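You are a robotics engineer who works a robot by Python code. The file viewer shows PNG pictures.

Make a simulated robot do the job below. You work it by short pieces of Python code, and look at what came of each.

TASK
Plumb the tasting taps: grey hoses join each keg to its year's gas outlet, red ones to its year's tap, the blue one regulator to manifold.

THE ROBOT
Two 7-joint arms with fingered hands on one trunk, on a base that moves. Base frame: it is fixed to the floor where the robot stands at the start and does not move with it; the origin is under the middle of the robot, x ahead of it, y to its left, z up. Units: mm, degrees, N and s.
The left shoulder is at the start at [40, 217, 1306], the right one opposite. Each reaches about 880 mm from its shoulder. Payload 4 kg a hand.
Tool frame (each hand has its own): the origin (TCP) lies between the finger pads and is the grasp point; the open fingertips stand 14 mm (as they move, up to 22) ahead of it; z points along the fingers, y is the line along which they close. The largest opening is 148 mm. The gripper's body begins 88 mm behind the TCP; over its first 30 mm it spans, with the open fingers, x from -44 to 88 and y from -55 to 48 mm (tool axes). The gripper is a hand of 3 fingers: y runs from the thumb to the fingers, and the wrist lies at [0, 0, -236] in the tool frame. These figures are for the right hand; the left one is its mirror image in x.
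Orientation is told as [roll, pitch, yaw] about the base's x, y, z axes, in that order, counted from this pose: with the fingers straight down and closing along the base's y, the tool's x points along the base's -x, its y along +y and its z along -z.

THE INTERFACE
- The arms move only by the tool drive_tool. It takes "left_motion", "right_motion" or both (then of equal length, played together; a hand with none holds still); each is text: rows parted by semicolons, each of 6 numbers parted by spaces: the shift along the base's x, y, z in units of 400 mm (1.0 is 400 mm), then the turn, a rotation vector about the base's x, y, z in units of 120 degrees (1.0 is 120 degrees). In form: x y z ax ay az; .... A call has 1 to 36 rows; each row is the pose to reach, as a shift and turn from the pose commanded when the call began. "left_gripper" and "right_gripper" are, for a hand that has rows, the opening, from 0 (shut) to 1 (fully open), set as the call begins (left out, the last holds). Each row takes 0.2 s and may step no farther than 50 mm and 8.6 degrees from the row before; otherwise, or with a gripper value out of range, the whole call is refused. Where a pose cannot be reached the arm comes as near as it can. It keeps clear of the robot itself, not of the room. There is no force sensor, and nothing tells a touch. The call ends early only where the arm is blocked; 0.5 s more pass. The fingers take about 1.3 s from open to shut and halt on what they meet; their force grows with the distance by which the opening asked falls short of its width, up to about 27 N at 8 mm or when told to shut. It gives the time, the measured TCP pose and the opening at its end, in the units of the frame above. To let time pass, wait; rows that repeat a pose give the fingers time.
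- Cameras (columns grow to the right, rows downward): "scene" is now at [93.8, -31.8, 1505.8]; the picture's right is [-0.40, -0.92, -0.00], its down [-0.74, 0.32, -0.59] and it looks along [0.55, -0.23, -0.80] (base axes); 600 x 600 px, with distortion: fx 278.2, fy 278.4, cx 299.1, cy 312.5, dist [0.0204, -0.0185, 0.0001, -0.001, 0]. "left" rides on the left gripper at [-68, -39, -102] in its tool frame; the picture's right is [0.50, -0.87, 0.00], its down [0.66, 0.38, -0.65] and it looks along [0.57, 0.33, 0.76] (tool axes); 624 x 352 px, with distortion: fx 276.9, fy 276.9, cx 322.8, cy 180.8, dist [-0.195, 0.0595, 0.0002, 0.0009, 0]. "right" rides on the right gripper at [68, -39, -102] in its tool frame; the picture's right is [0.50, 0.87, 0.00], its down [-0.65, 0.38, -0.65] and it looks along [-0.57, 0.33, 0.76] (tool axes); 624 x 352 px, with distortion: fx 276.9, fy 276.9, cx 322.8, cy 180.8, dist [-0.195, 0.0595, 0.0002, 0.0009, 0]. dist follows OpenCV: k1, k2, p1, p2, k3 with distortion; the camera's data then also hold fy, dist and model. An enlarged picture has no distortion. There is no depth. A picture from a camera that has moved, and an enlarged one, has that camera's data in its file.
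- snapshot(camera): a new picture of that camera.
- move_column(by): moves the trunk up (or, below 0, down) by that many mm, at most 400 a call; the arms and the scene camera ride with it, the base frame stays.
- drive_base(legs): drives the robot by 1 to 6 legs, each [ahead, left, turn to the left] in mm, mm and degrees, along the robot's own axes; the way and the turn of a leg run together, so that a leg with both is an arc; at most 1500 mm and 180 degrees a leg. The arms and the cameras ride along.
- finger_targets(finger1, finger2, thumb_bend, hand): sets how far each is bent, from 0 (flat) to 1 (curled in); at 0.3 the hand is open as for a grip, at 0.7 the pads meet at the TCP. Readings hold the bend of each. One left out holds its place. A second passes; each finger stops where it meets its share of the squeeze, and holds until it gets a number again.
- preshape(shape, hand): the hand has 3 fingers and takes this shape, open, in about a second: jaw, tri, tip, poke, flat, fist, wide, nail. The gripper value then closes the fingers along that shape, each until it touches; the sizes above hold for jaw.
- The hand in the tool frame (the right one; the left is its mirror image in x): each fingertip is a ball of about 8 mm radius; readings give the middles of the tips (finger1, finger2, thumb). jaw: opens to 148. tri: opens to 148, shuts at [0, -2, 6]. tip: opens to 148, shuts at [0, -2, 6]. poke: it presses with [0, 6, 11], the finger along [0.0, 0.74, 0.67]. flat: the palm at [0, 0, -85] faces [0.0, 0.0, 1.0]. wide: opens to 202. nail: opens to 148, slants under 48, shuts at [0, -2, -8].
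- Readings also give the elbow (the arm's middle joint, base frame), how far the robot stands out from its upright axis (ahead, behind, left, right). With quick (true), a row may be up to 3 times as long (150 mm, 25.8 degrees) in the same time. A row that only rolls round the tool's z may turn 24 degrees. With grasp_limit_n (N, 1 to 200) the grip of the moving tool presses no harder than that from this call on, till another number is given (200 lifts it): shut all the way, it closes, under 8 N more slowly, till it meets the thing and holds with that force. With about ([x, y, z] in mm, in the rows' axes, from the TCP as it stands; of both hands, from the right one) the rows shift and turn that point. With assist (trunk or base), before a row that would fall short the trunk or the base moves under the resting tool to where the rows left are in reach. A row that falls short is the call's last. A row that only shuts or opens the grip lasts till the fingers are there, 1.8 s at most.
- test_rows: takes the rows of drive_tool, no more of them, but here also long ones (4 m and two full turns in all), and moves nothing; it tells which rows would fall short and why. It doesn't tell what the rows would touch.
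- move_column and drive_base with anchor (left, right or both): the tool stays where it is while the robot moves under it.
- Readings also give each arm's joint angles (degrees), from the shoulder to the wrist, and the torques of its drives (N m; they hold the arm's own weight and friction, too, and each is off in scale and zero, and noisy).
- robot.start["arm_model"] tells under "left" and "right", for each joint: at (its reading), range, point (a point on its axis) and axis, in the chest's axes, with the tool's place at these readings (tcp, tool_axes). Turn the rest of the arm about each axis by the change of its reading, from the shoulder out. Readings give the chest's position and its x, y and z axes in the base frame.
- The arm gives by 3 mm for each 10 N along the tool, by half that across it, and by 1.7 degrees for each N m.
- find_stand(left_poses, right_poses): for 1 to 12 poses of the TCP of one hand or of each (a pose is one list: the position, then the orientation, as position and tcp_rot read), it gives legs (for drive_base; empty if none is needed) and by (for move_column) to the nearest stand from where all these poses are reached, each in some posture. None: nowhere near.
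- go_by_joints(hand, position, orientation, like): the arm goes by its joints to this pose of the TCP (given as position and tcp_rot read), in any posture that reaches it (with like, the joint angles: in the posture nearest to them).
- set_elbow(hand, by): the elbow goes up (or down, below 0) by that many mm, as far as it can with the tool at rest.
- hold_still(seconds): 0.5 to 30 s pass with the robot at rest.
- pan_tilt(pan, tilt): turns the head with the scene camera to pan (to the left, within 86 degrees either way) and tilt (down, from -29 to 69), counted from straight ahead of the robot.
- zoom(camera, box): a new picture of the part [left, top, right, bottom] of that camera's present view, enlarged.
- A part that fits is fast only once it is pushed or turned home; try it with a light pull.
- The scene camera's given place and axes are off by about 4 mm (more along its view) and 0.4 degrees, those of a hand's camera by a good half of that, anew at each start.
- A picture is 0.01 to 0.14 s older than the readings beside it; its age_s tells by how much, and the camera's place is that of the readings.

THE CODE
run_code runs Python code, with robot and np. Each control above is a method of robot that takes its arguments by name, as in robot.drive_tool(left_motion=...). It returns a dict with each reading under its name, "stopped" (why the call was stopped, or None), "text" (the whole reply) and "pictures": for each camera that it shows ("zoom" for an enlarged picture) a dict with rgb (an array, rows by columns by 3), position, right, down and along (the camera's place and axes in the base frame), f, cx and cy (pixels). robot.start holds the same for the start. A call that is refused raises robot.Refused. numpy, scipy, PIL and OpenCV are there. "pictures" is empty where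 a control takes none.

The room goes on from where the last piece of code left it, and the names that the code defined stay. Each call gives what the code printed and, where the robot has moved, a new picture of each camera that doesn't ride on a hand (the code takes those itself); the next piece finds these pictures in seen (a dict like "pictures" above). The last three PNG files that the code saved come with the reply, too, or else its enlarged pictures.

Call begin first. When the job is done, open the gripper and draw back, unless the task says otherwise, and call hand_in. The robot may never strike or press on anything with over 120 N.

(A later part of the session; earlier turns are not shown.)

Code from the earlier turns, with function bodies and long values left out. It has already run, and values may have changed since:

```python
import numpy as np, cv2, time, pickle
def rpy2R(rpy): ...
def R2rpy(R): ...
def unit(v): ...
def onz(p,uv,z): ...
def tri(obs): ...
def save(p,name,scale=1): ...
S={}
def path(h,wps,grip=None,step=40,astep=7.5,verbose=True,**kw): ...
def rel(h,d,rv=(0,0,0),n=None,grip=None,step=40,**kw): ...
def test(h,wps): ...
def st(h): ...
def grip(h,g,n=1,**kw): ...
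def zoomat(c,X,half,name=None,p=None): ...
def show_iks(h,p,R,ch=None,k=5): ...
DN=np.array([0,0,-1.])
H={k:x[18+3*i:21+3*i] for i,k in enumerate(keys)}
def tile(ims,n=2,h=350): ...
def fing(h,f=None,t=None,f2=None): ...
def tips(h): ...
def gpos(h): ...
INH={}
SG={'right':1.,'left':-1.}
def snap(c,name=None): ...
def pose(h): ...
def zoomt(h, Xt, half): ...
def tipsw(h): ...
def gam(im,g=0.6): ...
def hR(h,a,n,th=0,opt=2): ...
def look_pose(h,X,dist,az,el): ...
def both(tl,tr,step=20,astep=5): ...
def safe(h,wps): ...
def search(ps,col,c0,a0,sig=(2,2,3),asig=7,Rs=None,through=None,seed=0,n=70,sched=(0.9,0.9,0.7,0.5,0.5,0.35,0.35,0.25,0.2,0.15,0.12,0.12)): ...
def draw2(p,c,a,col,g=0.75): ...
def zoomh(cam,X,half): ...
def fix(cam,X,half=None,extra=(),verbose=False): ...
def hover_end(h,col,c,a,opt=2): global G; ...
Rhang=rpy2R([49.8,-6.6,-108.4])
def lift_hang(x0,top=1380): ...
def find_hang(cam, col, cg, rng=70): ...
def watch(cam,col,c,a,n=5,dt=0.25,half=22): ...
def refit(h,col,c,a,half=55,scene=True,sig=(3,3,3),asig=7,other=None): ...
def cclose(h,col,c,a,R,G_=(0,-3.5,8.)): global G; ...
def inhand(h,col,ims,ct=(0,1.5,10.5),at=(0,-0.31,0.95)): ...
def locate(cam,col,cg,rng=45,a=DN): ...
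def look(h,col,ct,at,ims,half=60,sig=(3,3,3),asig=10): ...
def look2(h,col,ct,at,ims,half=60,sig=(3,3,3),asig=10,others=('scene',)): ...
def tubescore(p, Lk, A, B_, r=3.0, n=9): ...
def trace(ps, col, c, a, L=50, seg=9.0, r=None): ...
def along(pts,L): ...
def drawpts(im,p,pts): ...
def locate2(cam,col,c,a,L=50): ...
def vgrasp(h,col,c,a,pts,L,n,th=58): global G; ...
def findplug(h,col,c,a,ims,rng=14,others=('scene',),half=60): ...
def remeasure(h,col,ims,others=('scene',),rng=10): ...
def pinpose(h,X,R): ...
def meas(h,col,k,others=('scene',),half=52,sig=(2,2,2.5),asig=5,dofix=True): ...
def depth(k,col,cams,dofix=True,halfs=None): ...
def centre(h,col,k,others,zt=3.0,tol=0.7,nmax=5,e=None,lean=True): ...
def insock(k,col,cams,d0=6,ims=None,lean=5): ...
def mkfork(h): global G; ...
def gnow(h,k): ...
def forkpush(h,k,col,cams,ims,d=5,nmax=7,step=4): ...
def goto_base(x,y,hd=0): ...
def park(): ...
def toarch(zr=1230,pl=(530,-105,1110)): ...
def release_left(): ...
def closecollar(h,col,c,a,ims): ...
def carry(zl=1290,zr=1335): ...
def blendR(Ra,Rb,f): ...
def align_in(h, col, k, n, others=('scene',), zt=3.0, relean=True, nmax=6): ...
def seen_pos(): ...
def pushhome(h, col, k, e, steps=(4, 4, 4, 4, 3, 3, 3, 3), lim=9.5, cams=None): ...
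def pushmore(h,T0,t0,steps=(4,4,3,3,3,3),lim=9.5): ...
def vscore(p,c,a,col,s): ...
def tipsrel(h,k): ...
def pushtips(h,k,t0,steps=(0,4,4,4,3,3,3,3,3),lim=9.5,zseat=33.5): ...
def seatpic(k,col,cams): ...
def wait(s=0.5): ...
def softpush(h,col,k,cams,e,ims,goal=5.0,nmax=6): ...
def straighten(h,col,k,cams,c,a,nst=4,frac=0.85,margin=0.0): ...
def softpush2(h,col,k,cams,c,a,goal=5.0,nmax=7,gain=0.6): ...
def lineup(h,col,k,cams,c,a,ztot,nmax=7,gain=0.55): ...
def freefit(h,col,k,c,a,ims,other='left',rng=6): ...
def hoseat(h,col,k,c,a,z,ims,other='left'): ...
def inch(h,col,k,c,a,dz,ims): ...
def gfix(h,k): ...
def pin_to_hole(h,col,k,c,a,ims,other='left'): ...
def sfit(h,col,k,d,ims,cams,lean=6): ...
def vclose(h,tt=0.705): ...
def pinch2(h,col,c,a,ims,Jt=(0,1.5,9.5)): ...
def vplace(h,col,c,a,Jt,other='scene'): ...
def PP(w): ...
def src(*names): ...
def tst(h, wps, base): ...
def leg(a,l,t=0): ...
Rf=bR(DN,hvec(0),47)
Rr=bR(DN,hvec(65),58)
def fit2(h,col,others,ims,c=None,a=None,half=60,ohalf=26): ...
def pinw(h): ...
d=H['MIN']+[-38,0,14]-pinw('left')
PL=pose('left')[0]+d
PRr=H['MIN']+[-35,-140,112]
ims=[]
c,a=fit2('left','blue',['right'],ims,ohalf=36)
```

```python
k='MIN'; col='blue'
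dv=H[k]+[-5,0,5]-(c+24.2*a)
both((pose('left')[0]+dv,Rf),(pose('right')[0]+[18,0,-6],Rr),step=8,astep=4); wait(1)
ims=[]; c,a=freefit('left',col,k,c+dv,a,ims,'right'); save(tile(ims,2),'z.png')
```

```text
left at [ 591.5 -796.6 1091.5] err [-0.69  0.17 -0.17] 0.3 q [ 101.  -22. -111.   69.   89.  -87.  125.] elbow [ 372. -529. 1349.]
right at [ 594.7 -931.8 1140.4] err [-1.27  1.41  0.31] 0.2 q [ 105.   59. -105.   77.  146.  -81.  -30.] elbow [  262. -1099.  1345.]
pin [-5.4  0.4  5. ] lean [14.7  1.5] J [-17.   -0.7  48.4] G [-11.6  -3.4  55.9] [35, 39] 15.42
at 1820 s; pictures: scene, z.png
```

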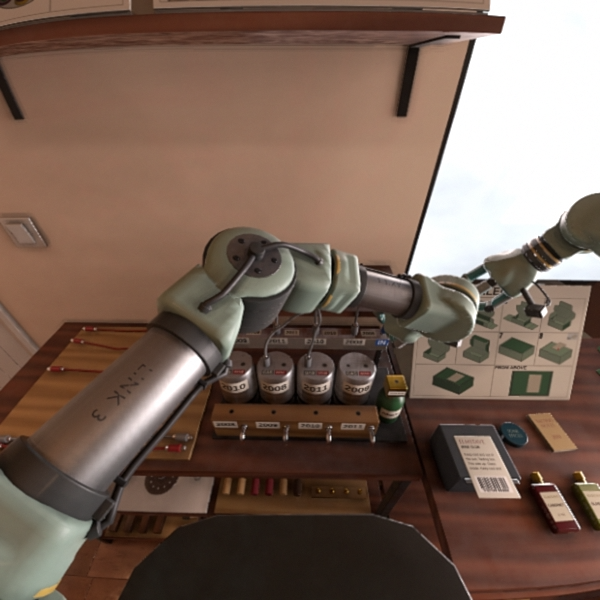

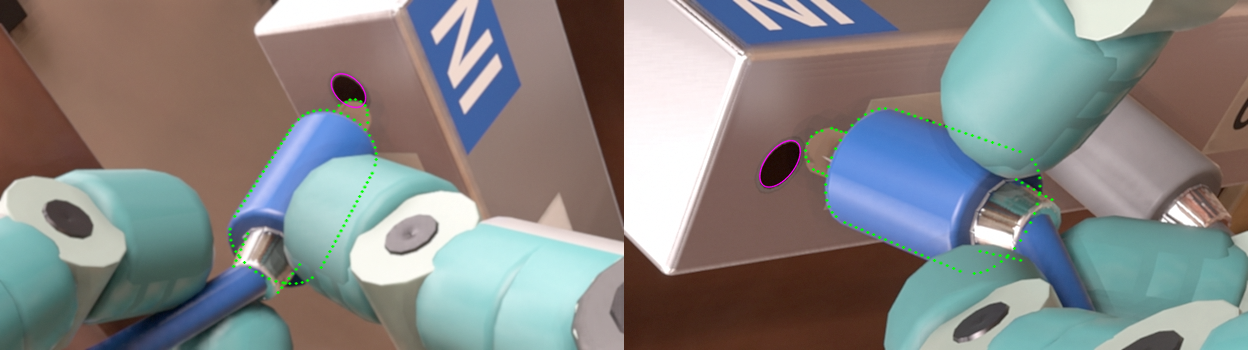

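```python
ims=[]; c,a=pin_to_hole('left',col,k,c,a,ims,'right'); save(tile(ims,2),'z.png'); print(tips('left').ravel())
```

```text
right no holes
pin [-1.5  0.2  1. ] lean [12.3  1.2] J [-11.1  -0.7  44.8] G [-6.2 -3.5 51.8] [39, 34] 15.14
right no holes
pin [-0.5 -0.6  3.8] lean [13.7  1.7] J [-11.2  -2.   47.4] G [-5.2 -4.1 53.8] [35, 38] 15.76
right no holes
pin [-1.   0.4  2.7] lean [13.4  1.3] J [-11.5  -0.6  46.3] G [-5.7 -3.  52.8] [35, 39] 15.82
right no holes
pin [-0.1  0.   2.4] lean [13.3  1.7] J [-10.5  -1.3  46.1] G [-4.6 -3.4 52.4] [36, 38] 16.44
right no holes
pin [ 1.5  0.4 -0.8] lean [16.5  2.1] J [-11.4  -1.2  42.1] G [-4.1 -3.5 47.2] [24, 35] 13.79
[-10.6   5.9   7.6   9.4   4.8   7.4   0.2 -18.6   6.6]
at 1829 s; pictures: scene, z.png
```

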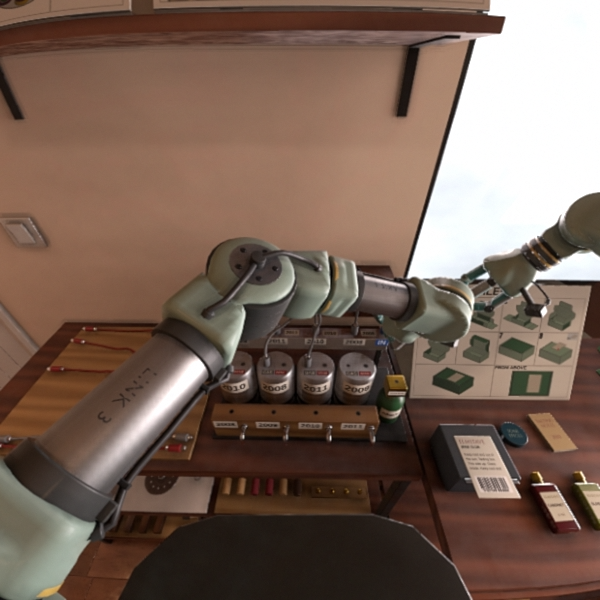

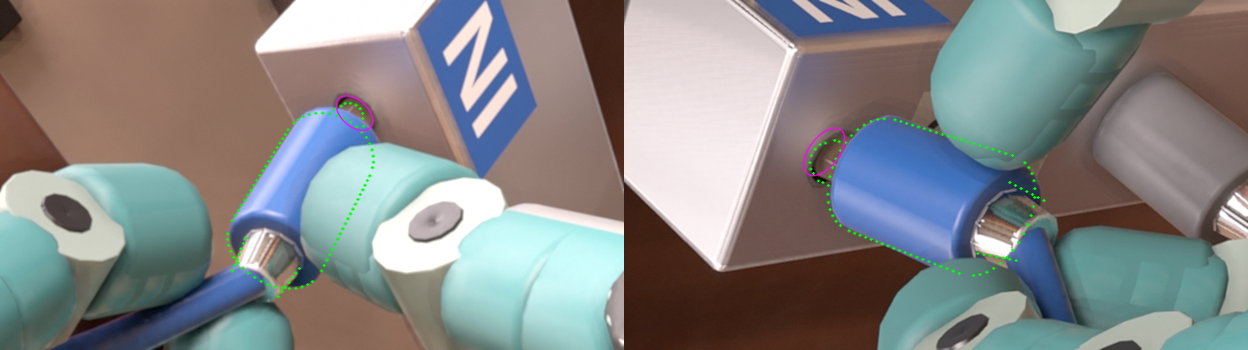

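```python
t0=15.8
rel('left',[1.8,2.0,-1.5],n=3); wait(0.5)
ims=[]; c,a=freefit('left',col,k,c+[1,1,-1],a,ims,'right'); A_=list(ims); print(tips('left').ravel())
fing('left',None,0.665); wait(0.5)
c,a=freefit('left',col,k,c+[1,0,0],a,ims,'right'); print(tips('left').ravel())
save(tile(A_+ims,2),'z.png')
```

```text
right no holes
pin [ 1.4  1.9 -2. ] lean [ 9.2 -1.2] J [-5.8  2.9 42.3] G [-2.2 -0.7 47.4] [23, 30] 14.83
[-10.6   5.9   7.6   9.8   5.6   6.9   0.2 -19.4   5.8]
right no holes
pin [ 1.2  0.7 -1.9] lean [20.5 -4.3] J [-14.9   4.1  39.9] G [-3.3 -0.7 47.1] [24, 32] 15.29
[ -8.9   6.3   7.6   7.    4.1   5.5   0.  -14.3   6.9]
at 1834 s; pictures: scene, z.png
```

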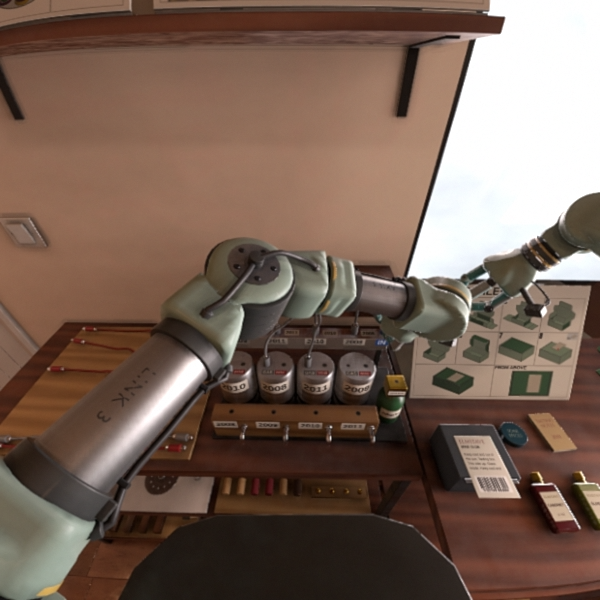

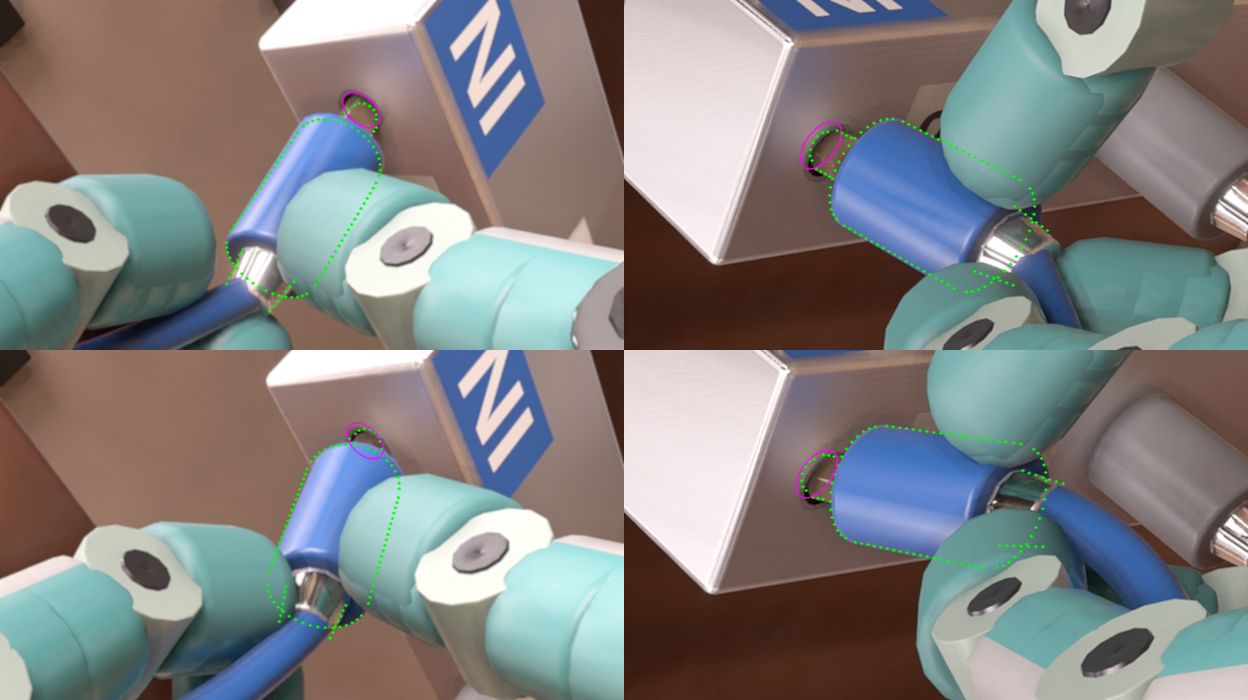

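```python
wait(0.5); print(tips('left').ravel(),S['left_bend'],pose('left')[0],S['left_joint torques'])
ims=[]; c,a=freefit('left',col,k,c,a,ims,'right')
V=zoomt('left',[0,0,12],45); Z=zoomh('right',gpos('left'),34)
ims+= [drawpts(gam(V['rgb']),V,tipsw('left')),drawpts(gam(Z['rgb']),Z,tipsw('left'))]
print(tipsw('left')-H[k])
save(tile(ims,2),'z.png')
```

```text
[ -3.6  -0.4   4.2   7.8   5.1   6.7   0.2 -20.6   6. ] [0.72, 0.69, 0.63] [ 598.9 -792.6 1082.7] [16.82, 3.83, 5.26, -2.03, -0.81, -0.32, 0.24]
right no holes
pin [ 0.6  0.  -1.7] lean [18.  -2.2] J [-13.5   1.7  40.9] G [-3.8 -2.2 46.4] [26, 31] 16.82
[[ -9.25  -5.76  45.56]
 [ -3.5    5.63  47.48]
 [-22.79  -1.94  30.47]]
at 1834 s; pictures: scene, z.png
```

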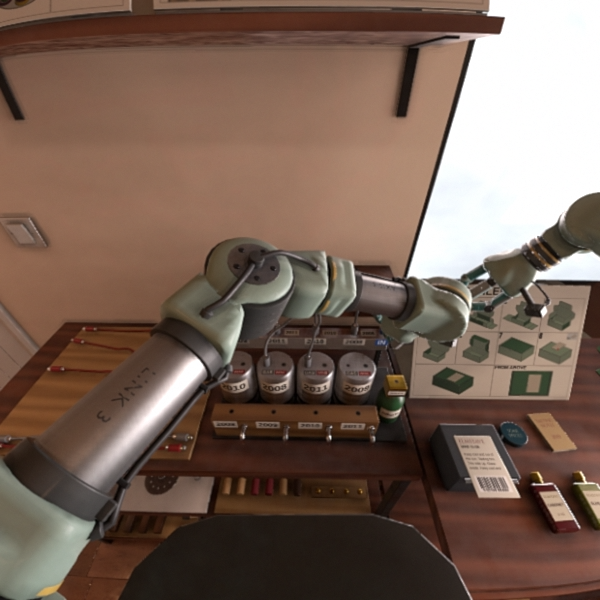

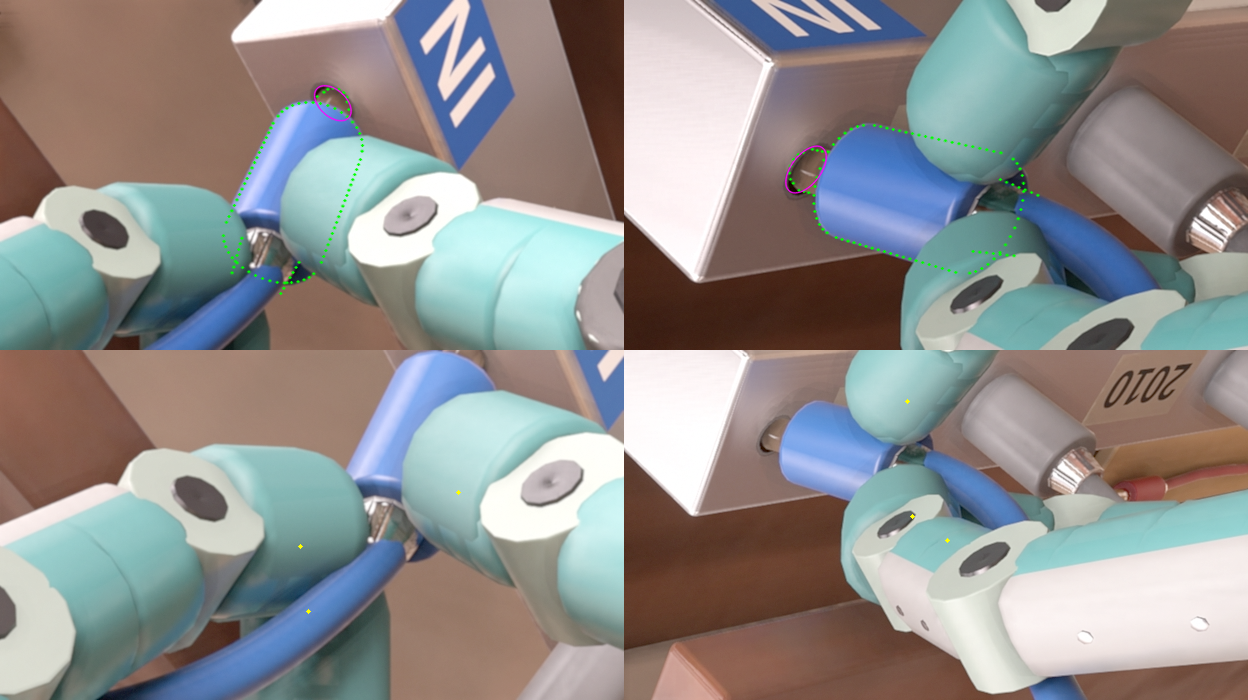

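```python
fing('left',0.67,None); wait(1); print(tips('left').ravel(),S['left_bend'])
ims=[]; c,a=freefit('left',col,k,c,a,ims,'right'); A_=list(ims)
fing('left',None,0.655); wait(1); print(tips('left').ravel(),S['left_bend'])
c,a=freefit('left',col,k,c,a,ims,'right')
save(tile(A_+ims,2),'z.png')
```

```text
[-12.1   6.    6.   11.6   7.1   6.    0.3  -9.8   1.5] [0.67, 0.67, 0.66]
pin [ 7.9 -4.1 -1.3] lean [33.6 -1.1] J [-18.4  -3.2  35.1] G [-2.  -1.4 46.3] [-10, 13] 15.62
[-12.1   6.    6.   11.6   7.1   6.    0.2 -16.2   6. ] [0.67, 0.67, 0.65]
pin [ 8.2 -1.8 -3.6] lean [32.2 -1.5] J [-17.   -0.6  33.5] G [-2.  -1.4 46.4] [-6, 12] 15.58
at 1842 s; pictures: scene, z.png
```

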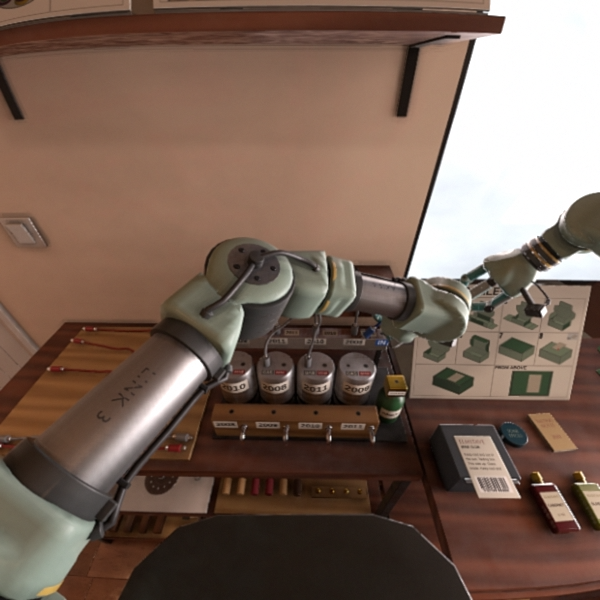

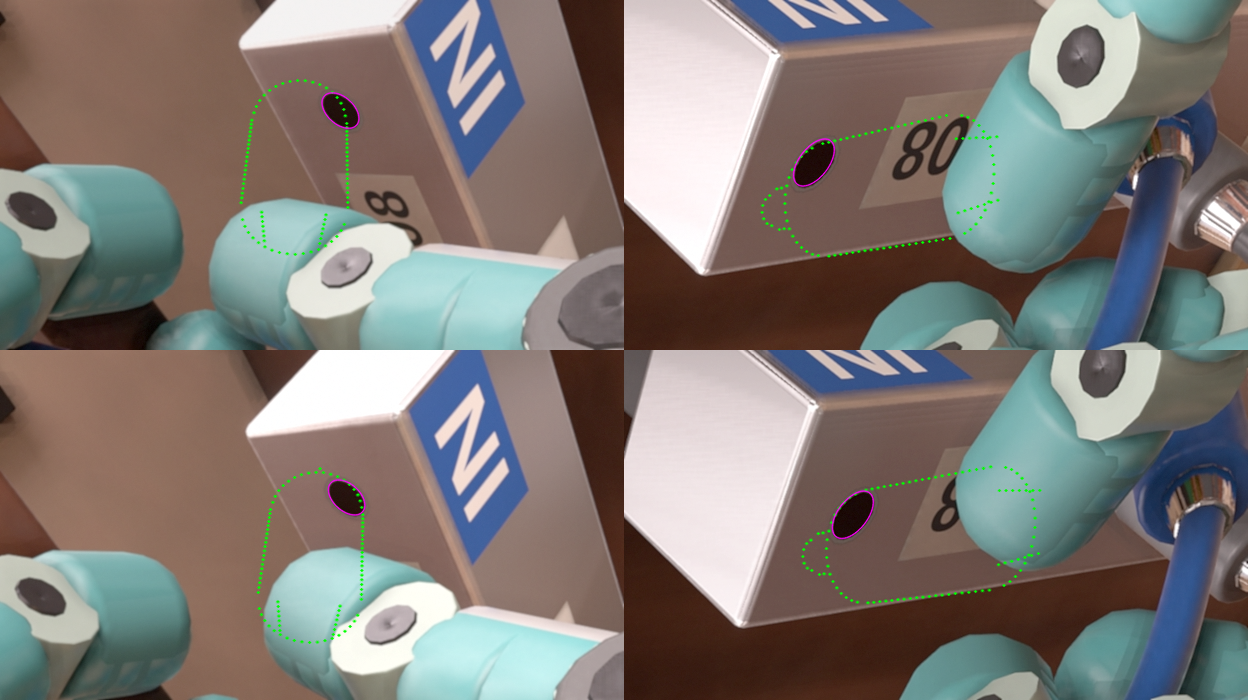

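```python
wait(1)
ims=[gam(snap('left')['rgb'],0.8),gam(snap('right')['rgb'],0.8),gam(zoomh('right',gpos('left')+[-15,10,10],70)['rgb'],0.8),gam(zoomat('scene',H[k]+[-30,10,30],35)['rgb'],0.7)]
save(tile(ims,2,h=440),'z.png')
```

```text
at 1843 s; pictures: scene, z.png
```

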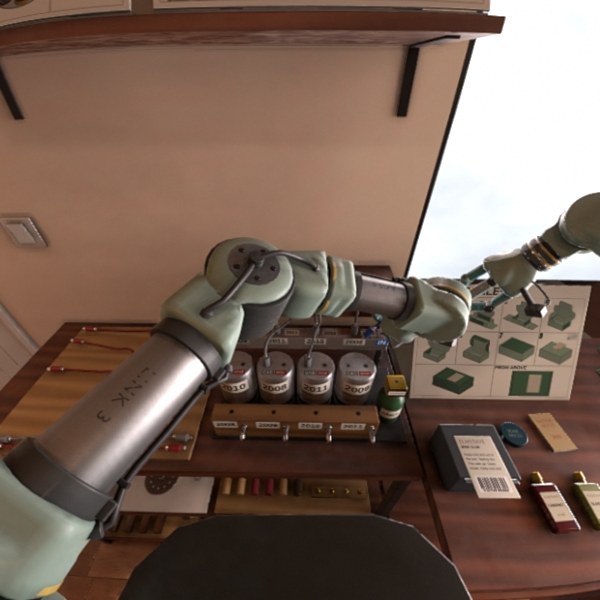

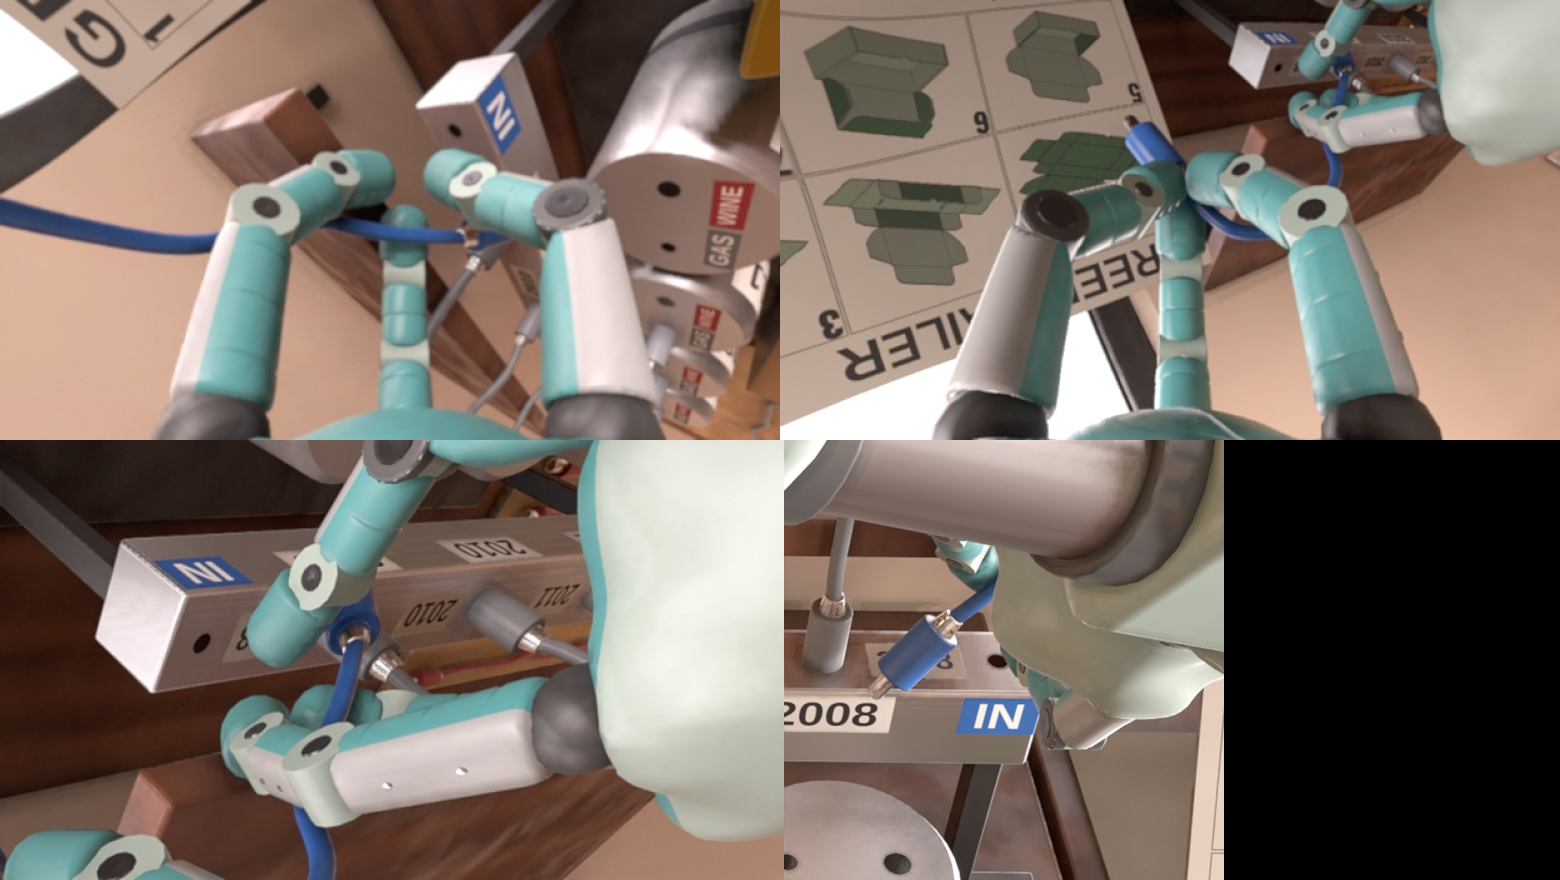

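```python
fing('left',None,0.58); fing('left',0.695,None); print(tips('left').ravel())
pl=pose('left')[0]; pr=pose('right')[0]
both((pl+[-22,0,12],Rf),(pr+[-22,0,12],Rr),step=8); 
both((pl+[-70,0,190],Rf),(pr+[-70,0,190],Rr),step=14); wait(2)
ims=[gam(snap('left')['rgb'],0.8),gam(snap('right')['rgb'],0.8)]
save(tile(ims,2,h=400),'z.png')
```

```text
[ -8.8   5.    5.8   8.1   4.9   5.5  -0.2 -32.2   5.9]
left at [ 577.7 -793.3 1094.4] err [-1.5 -0.4 -0.7] 0.2 q [ 102.  -21. -110.   72.   89.  -90.  129.] elbow [ 374. -523. 1350.]
right at [ 573.1 -929.1 1152.1] err [-0.9  1.3 -1. ] 0.1 q [ 109.   62. -107.   83.  145.  -81.  -27.] elbow [  242. -1108.  1349.]
left at [ 531.7 -792.8 1273.9] err [0.5 0.1 0.8] 0.2 q [ 122.  -19.  -96.   74.  112. -102.  126.] elbow [ 337. -510. 1467.]
right at [ 526.  -933.2 1331.7] err [ 0.  -2.8  0.6] 0.2 q [ 131.   59. -107.   79.  162. -107.   -7.] elbow [  218. -1098.  1423.]
at 1853 s; pictures: scene, z.png
```

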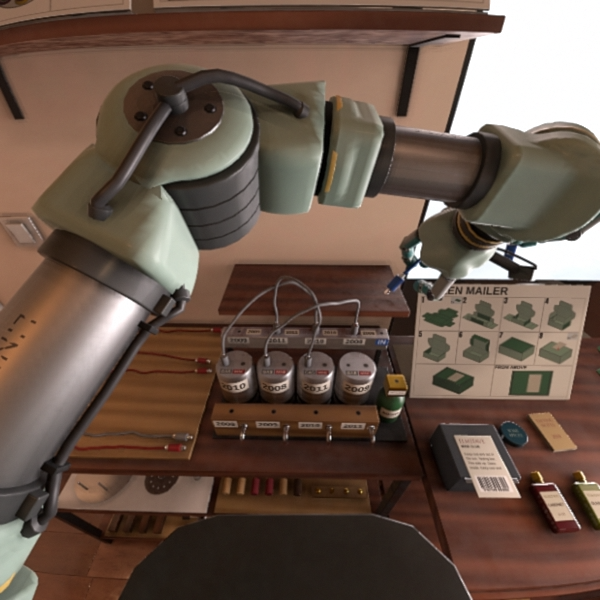

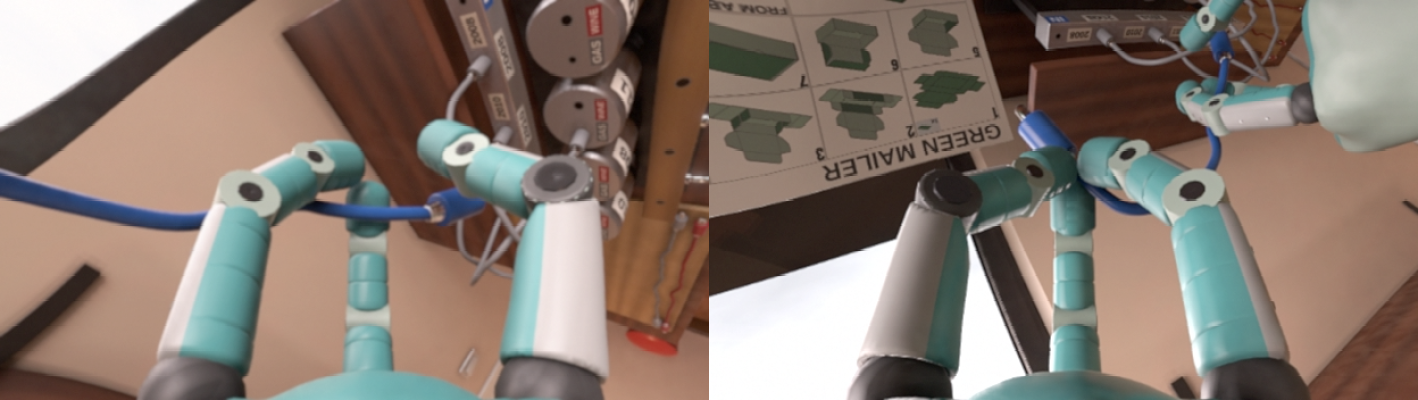

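```python
grip('left',0.4,3); wait(0.5)
P,R_=pose('left')
wp=[(P-R_[:,2]*25+[0,0,-18],Rf),(P-R_[:,2]*50+[0,25,-35],Rf),(P+[-70,110,-10],Rf)]
safe('left',wp); path('left',wp,step=8); wait(10)
ims=[gam(snap('left')['rgb'],0.8),gam(snap('right')['rgb'],0.8)]
save(tile(ims,2,h=400),'z.png'); print(tips('right').ravel())
```

```text
left at [ 462.2 -684.2 1262.6] rpy [ 42.8   0.1 -90.1] err [ 0.63 -0.78 -2.11] 0.2 gap 58.9
[ 8.1  4.3  6.6 -7.3  4.   6.8  0.  -7.7  6.8]
at 1870 s; pictures: scene, z.png
```

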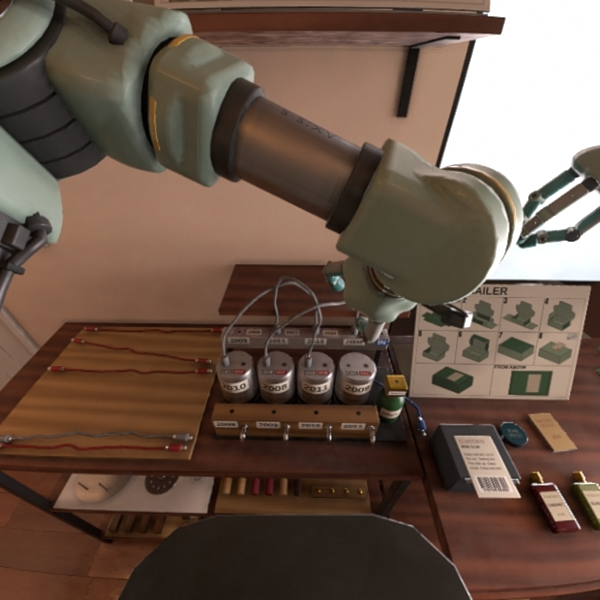

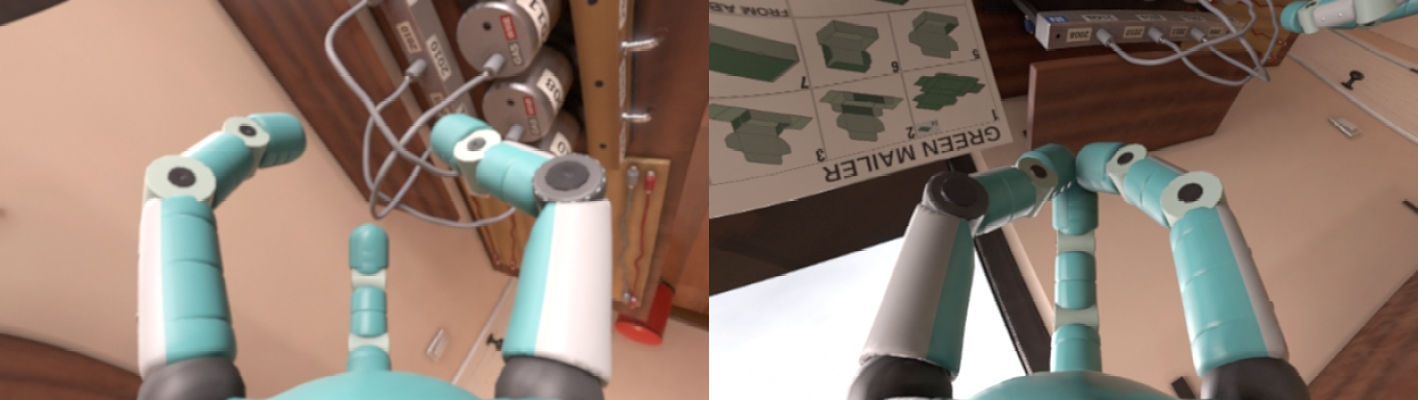

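```python
wp=[(np.array([470,-420,1290.]),rpy2R([20,0,-90]))]; safe('left',wp); path('left',wp,step=30); wait(1)
Zs=zoomat('scene',np.array([480,-830,880.]),55); save(gam(Zs['rgb'],0.55),'z.png')
```

```text
left at [ 469.2 -421.1 1289.6] rpy [ 20.2  -0.3 -89.7] err [-0.8 -1.1 -0.4] 0.5 gap 58.9
at 1874 s; pictures: scene, z.png
```

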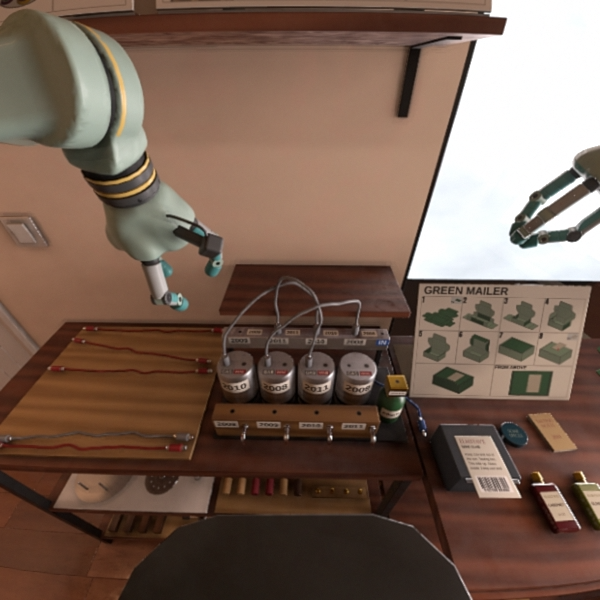

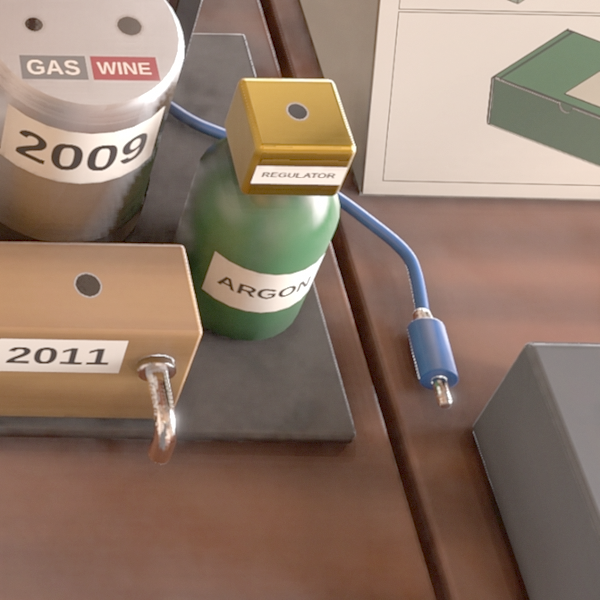

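```python
c0=onz(Zs,(432,348),868); print(c0, onz(Zs,(420,310),868), onz(Zs,(340,197),863),onz(Zs,(172,107),875))
print('box corner',onz(Zs,(528,345),900),onz(Zs,(473,433),860),'sign',onz(Zs,(360,194),860))
for az,el in ((60,62),(30,65),(90,60)):
    P,R_=look_pose('right',np.array([520,-840,870.]),400,az,el); print(az,el,P,R2rpy(R_),test('right',[(P,R_)])[:150])
Rv=rpy2R([0,0,0]); print(pose('right'))
```

```text
[ 463.89 -887.19  868.  ] [ 482.02 -887.88  868.  ] [ 543.85 -870.81  863.  ] [ 588.1  -795.95  875.  ]
box corner [ 448.28 -913.57  900.  ] [ 429.57 -895.55  860.  ] sign [ 547.42 -882.43  860.  ]
60 62 [ 453.08 -955.92 1106.64] [-6.48 11.05 29.37] every row is in reach
right fingertips at the last pose, as now bent (base frame): [[444.0, -957.0, 1102.0], [457.0, -949.0, 1099.0], [457.0, -963.0, 
30 65 [ 414.97 -900.64 1113.32] [-8.05 13.63 -0.96] every row is in reach
right fingertips at the last pose, as now bent (base frame): [[406.0, -896.0, 1109.0], [421.0, -897.0, 1105.0], [414.0, -908.0, 
90 60 [ 520.   -982.03 1101.83] [-5.44  9.33 59.56] every row is in reach
right fingertips at the last pose, as now bent (base frame): [[513.0, -987.0, 1097.0], [520.0, -974.0, 1095.0], [527.0, -986.0, 
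(array([ 526. , -933.4, 1331.7]), array([[-0.91,  0.36,  0.23],
       [ 0.42,  0.77,  0.48],
       [-0.  ,  0.53, -0.85]]))
at 1874 s; pictures: scene
```

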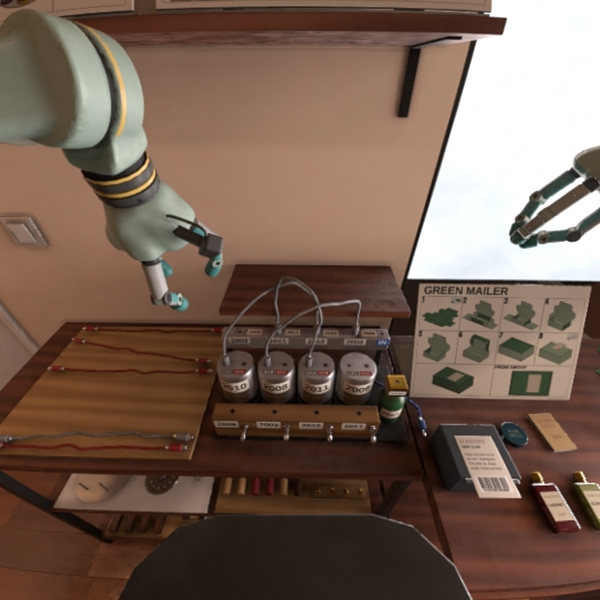

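```python
P,R_=look_pose('right',np.array([530,-830,870.]),400,65,60); safe('right',[(P,R_)])
path('right',[(P,R_)],grip=0.5,step=25); wait(0.5)
V=snap('right'); V2=zoomh('right',np.array([540,-830,880.]),75)
save(tile([gam(V['rgb'],0.6),gam(V2['rgb'],0.55)],1,h=600),'z.png')
```

```text
right at [ 472.  -960.  1103.4] rpy [-5.4  9.1 34.6] err [ 2.02 -1.28  1.57] 0.2 gap 73.8
at 1877 s; pictures: scene, z.png
```

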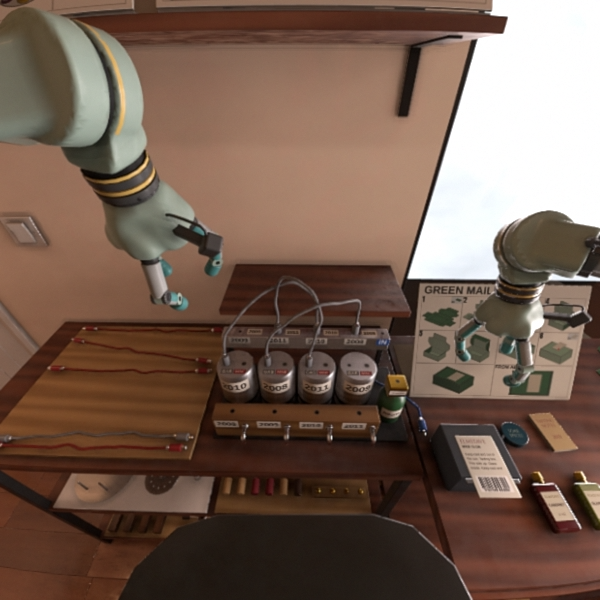

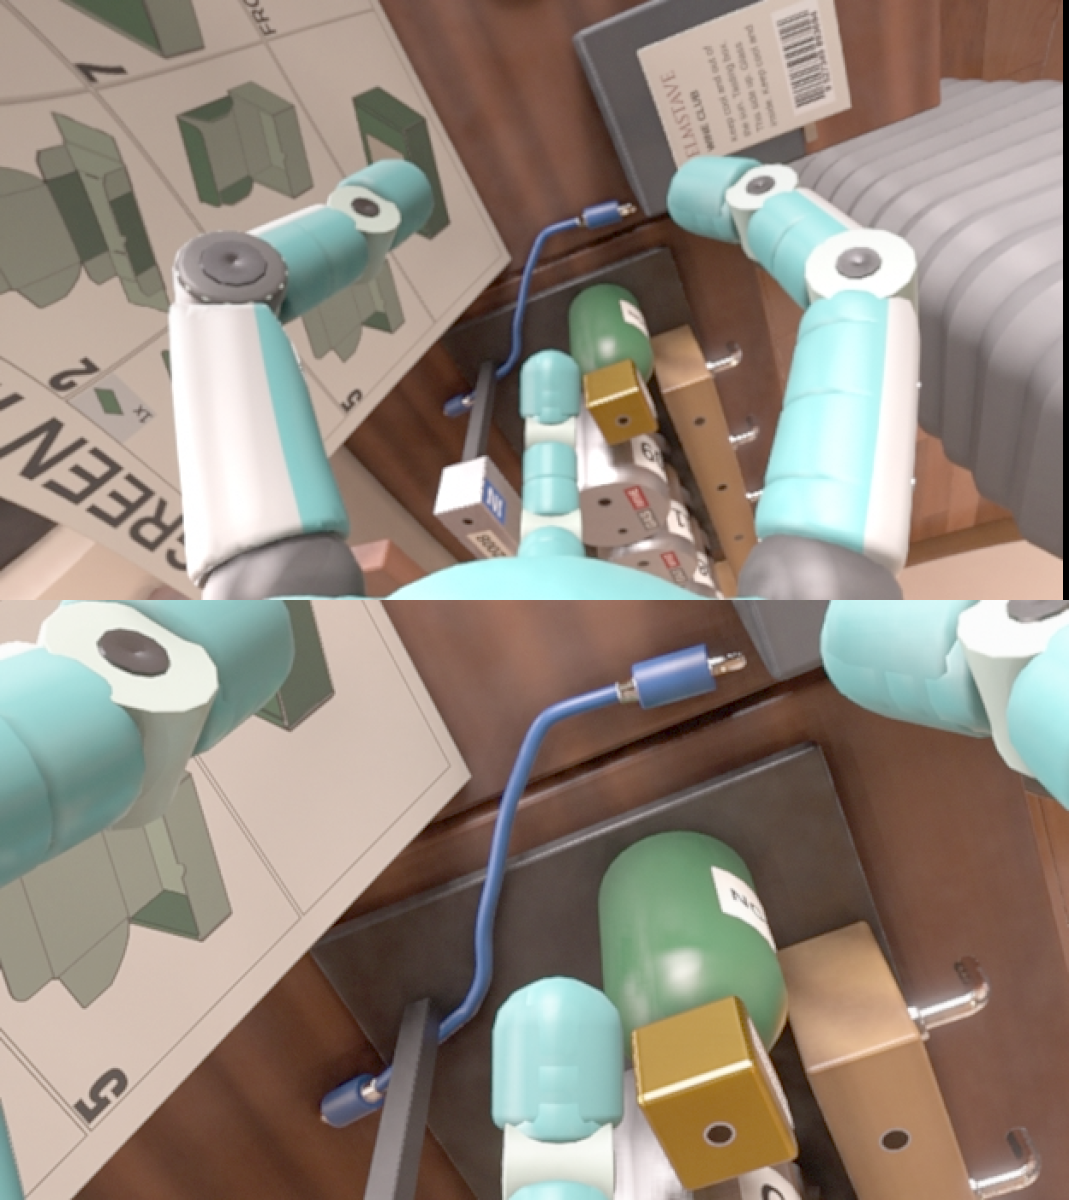

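```python
print(SG,Rhang.round(2),S['right_joint angles'])
AM_=robot.start['arm_model']['right']; 
try: print([j['range'] for j in AM_['joints']])
except Exception as e: print(AM_)
RA=hR('right',np.array([-1.,0,0]),unit([0,0.17,-1])); print(RA.round(2),R2rpy(RA))
print('pick'); show_iks('right',np.array([497,-888,872.]),RA)
print('hang'); show_iks('right',np.array([500,-740,1330.]),hR('right',np.array([0,-1.,0]),DN))
for th in (0,10,20):
    t=np.radians(th); RC=hR('right',np.array([-np.sin(t),0,-np.cos(t)]),np.array([np.cos(t),0,-np.sin(t)]))
    print('insert',th); show_iks('right',H['MIN']+[-8,0,55],RC)
```

```text
{'right': 1.0, 'left': -1.0} [[ 0.31  0.64  0.7 ]
 [ 0.94 -0.12 -0.31]
 [-0.11  0.76 -0.64]] [109.2, 57.1, -109.2, 103.2, 134.1, -116.1, -42.2]
{'at': [1.9, 130.1, 9.51, 124.51, -77.42, 90.98, 95.47], 'range': [[-66.0, 170.0], [-23.0, 147.0], [-147.0, 147.0], [2.0, 144.0], [-164.0, 164.0], [-164.0, 164.0], [-172.0, 172.0]], 'point': [[35.4, -144.3, 1.2], [35.4, -214.5, 1.3], [32.8, -298.2, 72.0], [56.2, -490.2, 241.7], [145.4, -461.1, 239.9], [300.6, -362.7, 196.1], [301.0, -362.8, 141.1]], 'axis': [[0.0, -1.0, 0.0016], [-0.9993, -0.0001, -0.0367], [-0.0237, -0.7639, 0.6449], [-0.1929, 0.6364, 0.7468], [0.8218, 0.5207, -0.2315], [-0.0785, 0.8614, -0.5018], [0.0079, -0.0012, -1.0]], 'slides': [False, False, False, False, False, False, False], 'tcp': [302.4, -363.0, -39.5], 'tool_axes': [[-1.0, 0.0001, -0.0079], [0.0001, 1.0, -0.0012], [0.0079, -0.0012, -1.0]]}
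[[ 1.    0.    0.  ]
 [ 0.   -0.99  0.17]
 [ 0.   -0.17 -0.99]] [ -9.65   0.   180.  ]
pick
   [  70.   53.  -95.   90. -115.   75.  -74.] margin 49 elbow [  281. -1071.  1208.]
   [ 66.  53. -89.  90. 106. -78. 149.] margin 23 elbow [  276. -1071.  1196.]
   [ 80. -21. 110.  90. -50. -90.  43.] margin 2 elbow [ 396. -694. 1220.]
   [ 57. -21.  73.  90.  81. 127. 162.] margin 2 elbow [ 349. -691. 1106.]
hang
   [ 132.   27. -109.   82.  -95.  120. -170.] margin 2 elbow [ 309. -937. 1513.]
   [ 113.   28.  -75.   82. -142.  160.  171.] margin 1 elbow [ 360. -941. 1431.]
insert 0
   [  8.   2.  -2. 121.   9. -46. 106.] margin 23 elbow [ 134. -807.  936.]
   [  68.   47. -104.  121.   -3.  -97. -133.] margin 23 elbow [  299. -1046.  1185.]
   [ 43.  47. -72. 121. 122.  82. -24.] margin 23 elbow [  246. -1044.  1103.]
insert 10
   [  77.   48. -108.  125.   12.  -96. -136.] margin 19 elbow [  309. -1049.  1222.]
   [ 13.   2.  -2. 125.  17. -68. 112.] margin 19 elbow [ 163. -808.  944.]
   [ 52.  48. -75. 125. 137.  87. -31.] margin 19 elbow [  265. -1051.  1135.]
insert 20
   [  85.   48. -110.  126.   27.  -92. -139.] margin 18 elbow [  316. -1049.  1260.]
   [ 19.   0.  -1. 126.  26. -90. 118.] margin 18 elbow [ 200. -800.  958.]
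   [ 48.  46. -62. 126. 152.  91. -46.] margin 12 elbow [  265. -1043.  1123.]
   [ 31.  35. -36. 126. 152.  91. -68.] margin 12 elbow [ 233. -990. 1039.]
at 1877 s; pictures: none, as the robot has not moved
```

```python
print(fix('right',np.array([500,-760,980.]),130,verbose=True),fix('scene',np.array([500,-740,980.]),60,verbose=True))
c=np.array([464,-887,868.]); a=np.array([-1.,0,0])
Zs=zoomat('scene',c+[20,0,0],22); V=zoomh('right',c+[20,0,0],36)
c,a,sc=search([Zs,V],'blue',c,a,sig=(4,4,4),asig=8); c,a,sc=search([Zs,V],'blue',c,a,sig=(1.5,1.5,1.5),asig=3)
pts,s=trace([Zs,V],'blue',c,a,50); print(c,a,sc,s,pts.round(1))
save(tile([drawpts(draw2(p,c,a,'blue',0.6),p,pts) for p in (Zs,V)],2,h=450),'z.png')
Zb=zoomat('scene',np.array([420,-930,880.]),45); Vb=zoomh('right',np.array([420,-930,880.]),75)
save(tile([gam(Zb['rgb']),gam(Vb['rgb'])],2,h=600),'z2.png')
```

```text
right fix [-0.3  -0.7  -0.    0.03 -0.01  0.02] ['MIN', 'W2011', 'G2009', 'W2009', 'T2009', 'T2010', 'T2011']
scene fix [ 0.26  0.14  0.22  0.01 -0.    0.01] ['MIN', 'W2011', 'G2009', 'W2009', 'T2010', 'T2011', 'REG']
7 7
[ 462.16 -887.01  867.34] [-0.99  0.11  0.1 ] [57.5, 59.0] 1.941858830993062 [[ 482.6 -889.3  865.3]
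 [ 491.5 -890.3  866.8]
 [ 500.3 -892.1  867.5]
 [ 509.2 -891.5  868.2]
 [ 517.1 -887.2  868.8]
 [ 524.1 -881.6  869.4]
 [ 530.  -874.8  870. ]]
at 1877 s; pictures: z.png, z2.png
```

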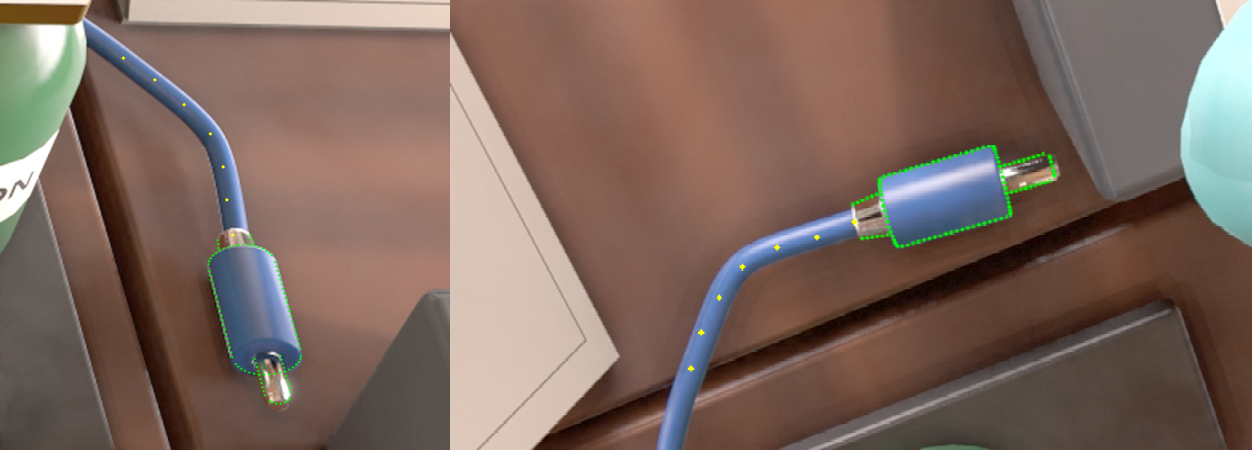

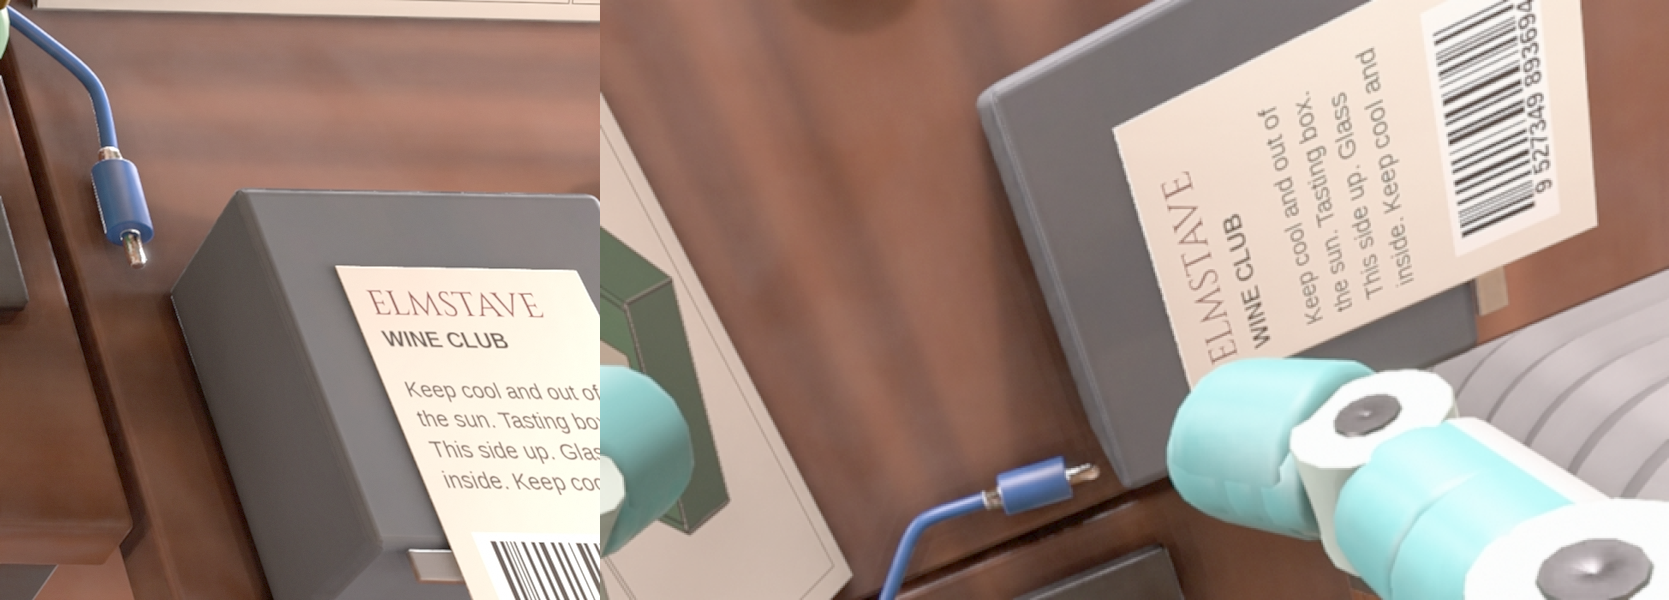

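```python
print(Vb['rgb'].shape,Zb['rgb'].shape)
s=352/600
print('paper corner',tri([(Zb,(336,266)),(Vb,((1113-600)*s,128*s))]))
print('paper corner2',tri([(Zb,(577,271)),(Vb,((1345-600)*s,3*s))]))
print('box far right top',tri([(Zb,(596,197)),(Vb,((985-600)*s,97*s))]))
for z in (920,930,940,950): print(z,onz(Zb,(243,190),z))
print(onz(Zb,(171,297),859.5))
```

```text
(350, 624, 3) (600, 600, 3)
paper corner (array([ 414.38, -969.27,  877.41]), array([27., 27.]))
paper corner2 (array([ 372.27, -981.91,  975.07]), array([20.13, 20.13]))
box far right top (array([  430.48, -1013.93,   931.16]), array([1.14, 1.14]))
920 [ 438.31 -905.01  920.  ]
930 [ 433.01 -899.66  930.  ]
940 [ 427.72 -894.32  940.  ]
950 [ 422.43 -888.97  950.  ]
[ 430.44 -896.16  859.5 ]
at 1877 s; pictures: none, as the robot has not moved
```

```python
G=np.array([0,-4.5,6.]); g,d=along(pts,17); g=g.copy(); g[2]=866.8; print(g,d)
RA=hR('right',-unit([1,-0.06,0]),DN,opt=1); print(R2rpy(RA))
wp=[(g+[-10,-15,200]-RA@G,RA),(g+[0,0,110]-RA@G,RA),(g+[0,0,45]-RA@G,RA)]
safe('right',wp+[(g-RA@G,RA)]); path('right',wp,grip=0.15,step=15); wait(0.5)
V=zoomt('right',[0,-4,35],75); save(tile([drawpts(draw2(V,c,a,'blue',0.6),V,pts),gam(zoomat('scene',g+[0,0,60],60)['rgb'])],2,h=500),'z.png')
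```

```text
[ 491.46 -890.29  866.8 ] [-0.98  0.15 -0.12]
[ 0.    0.   -3.43]
right at [ 490.6 -885.3  919.1] rpy [ 0.1  0.3 -3.4] err [-1.13  0.5   1.3 ] 0.3 gap 22.1
at 1882 s; pictures: scene, z.png
```

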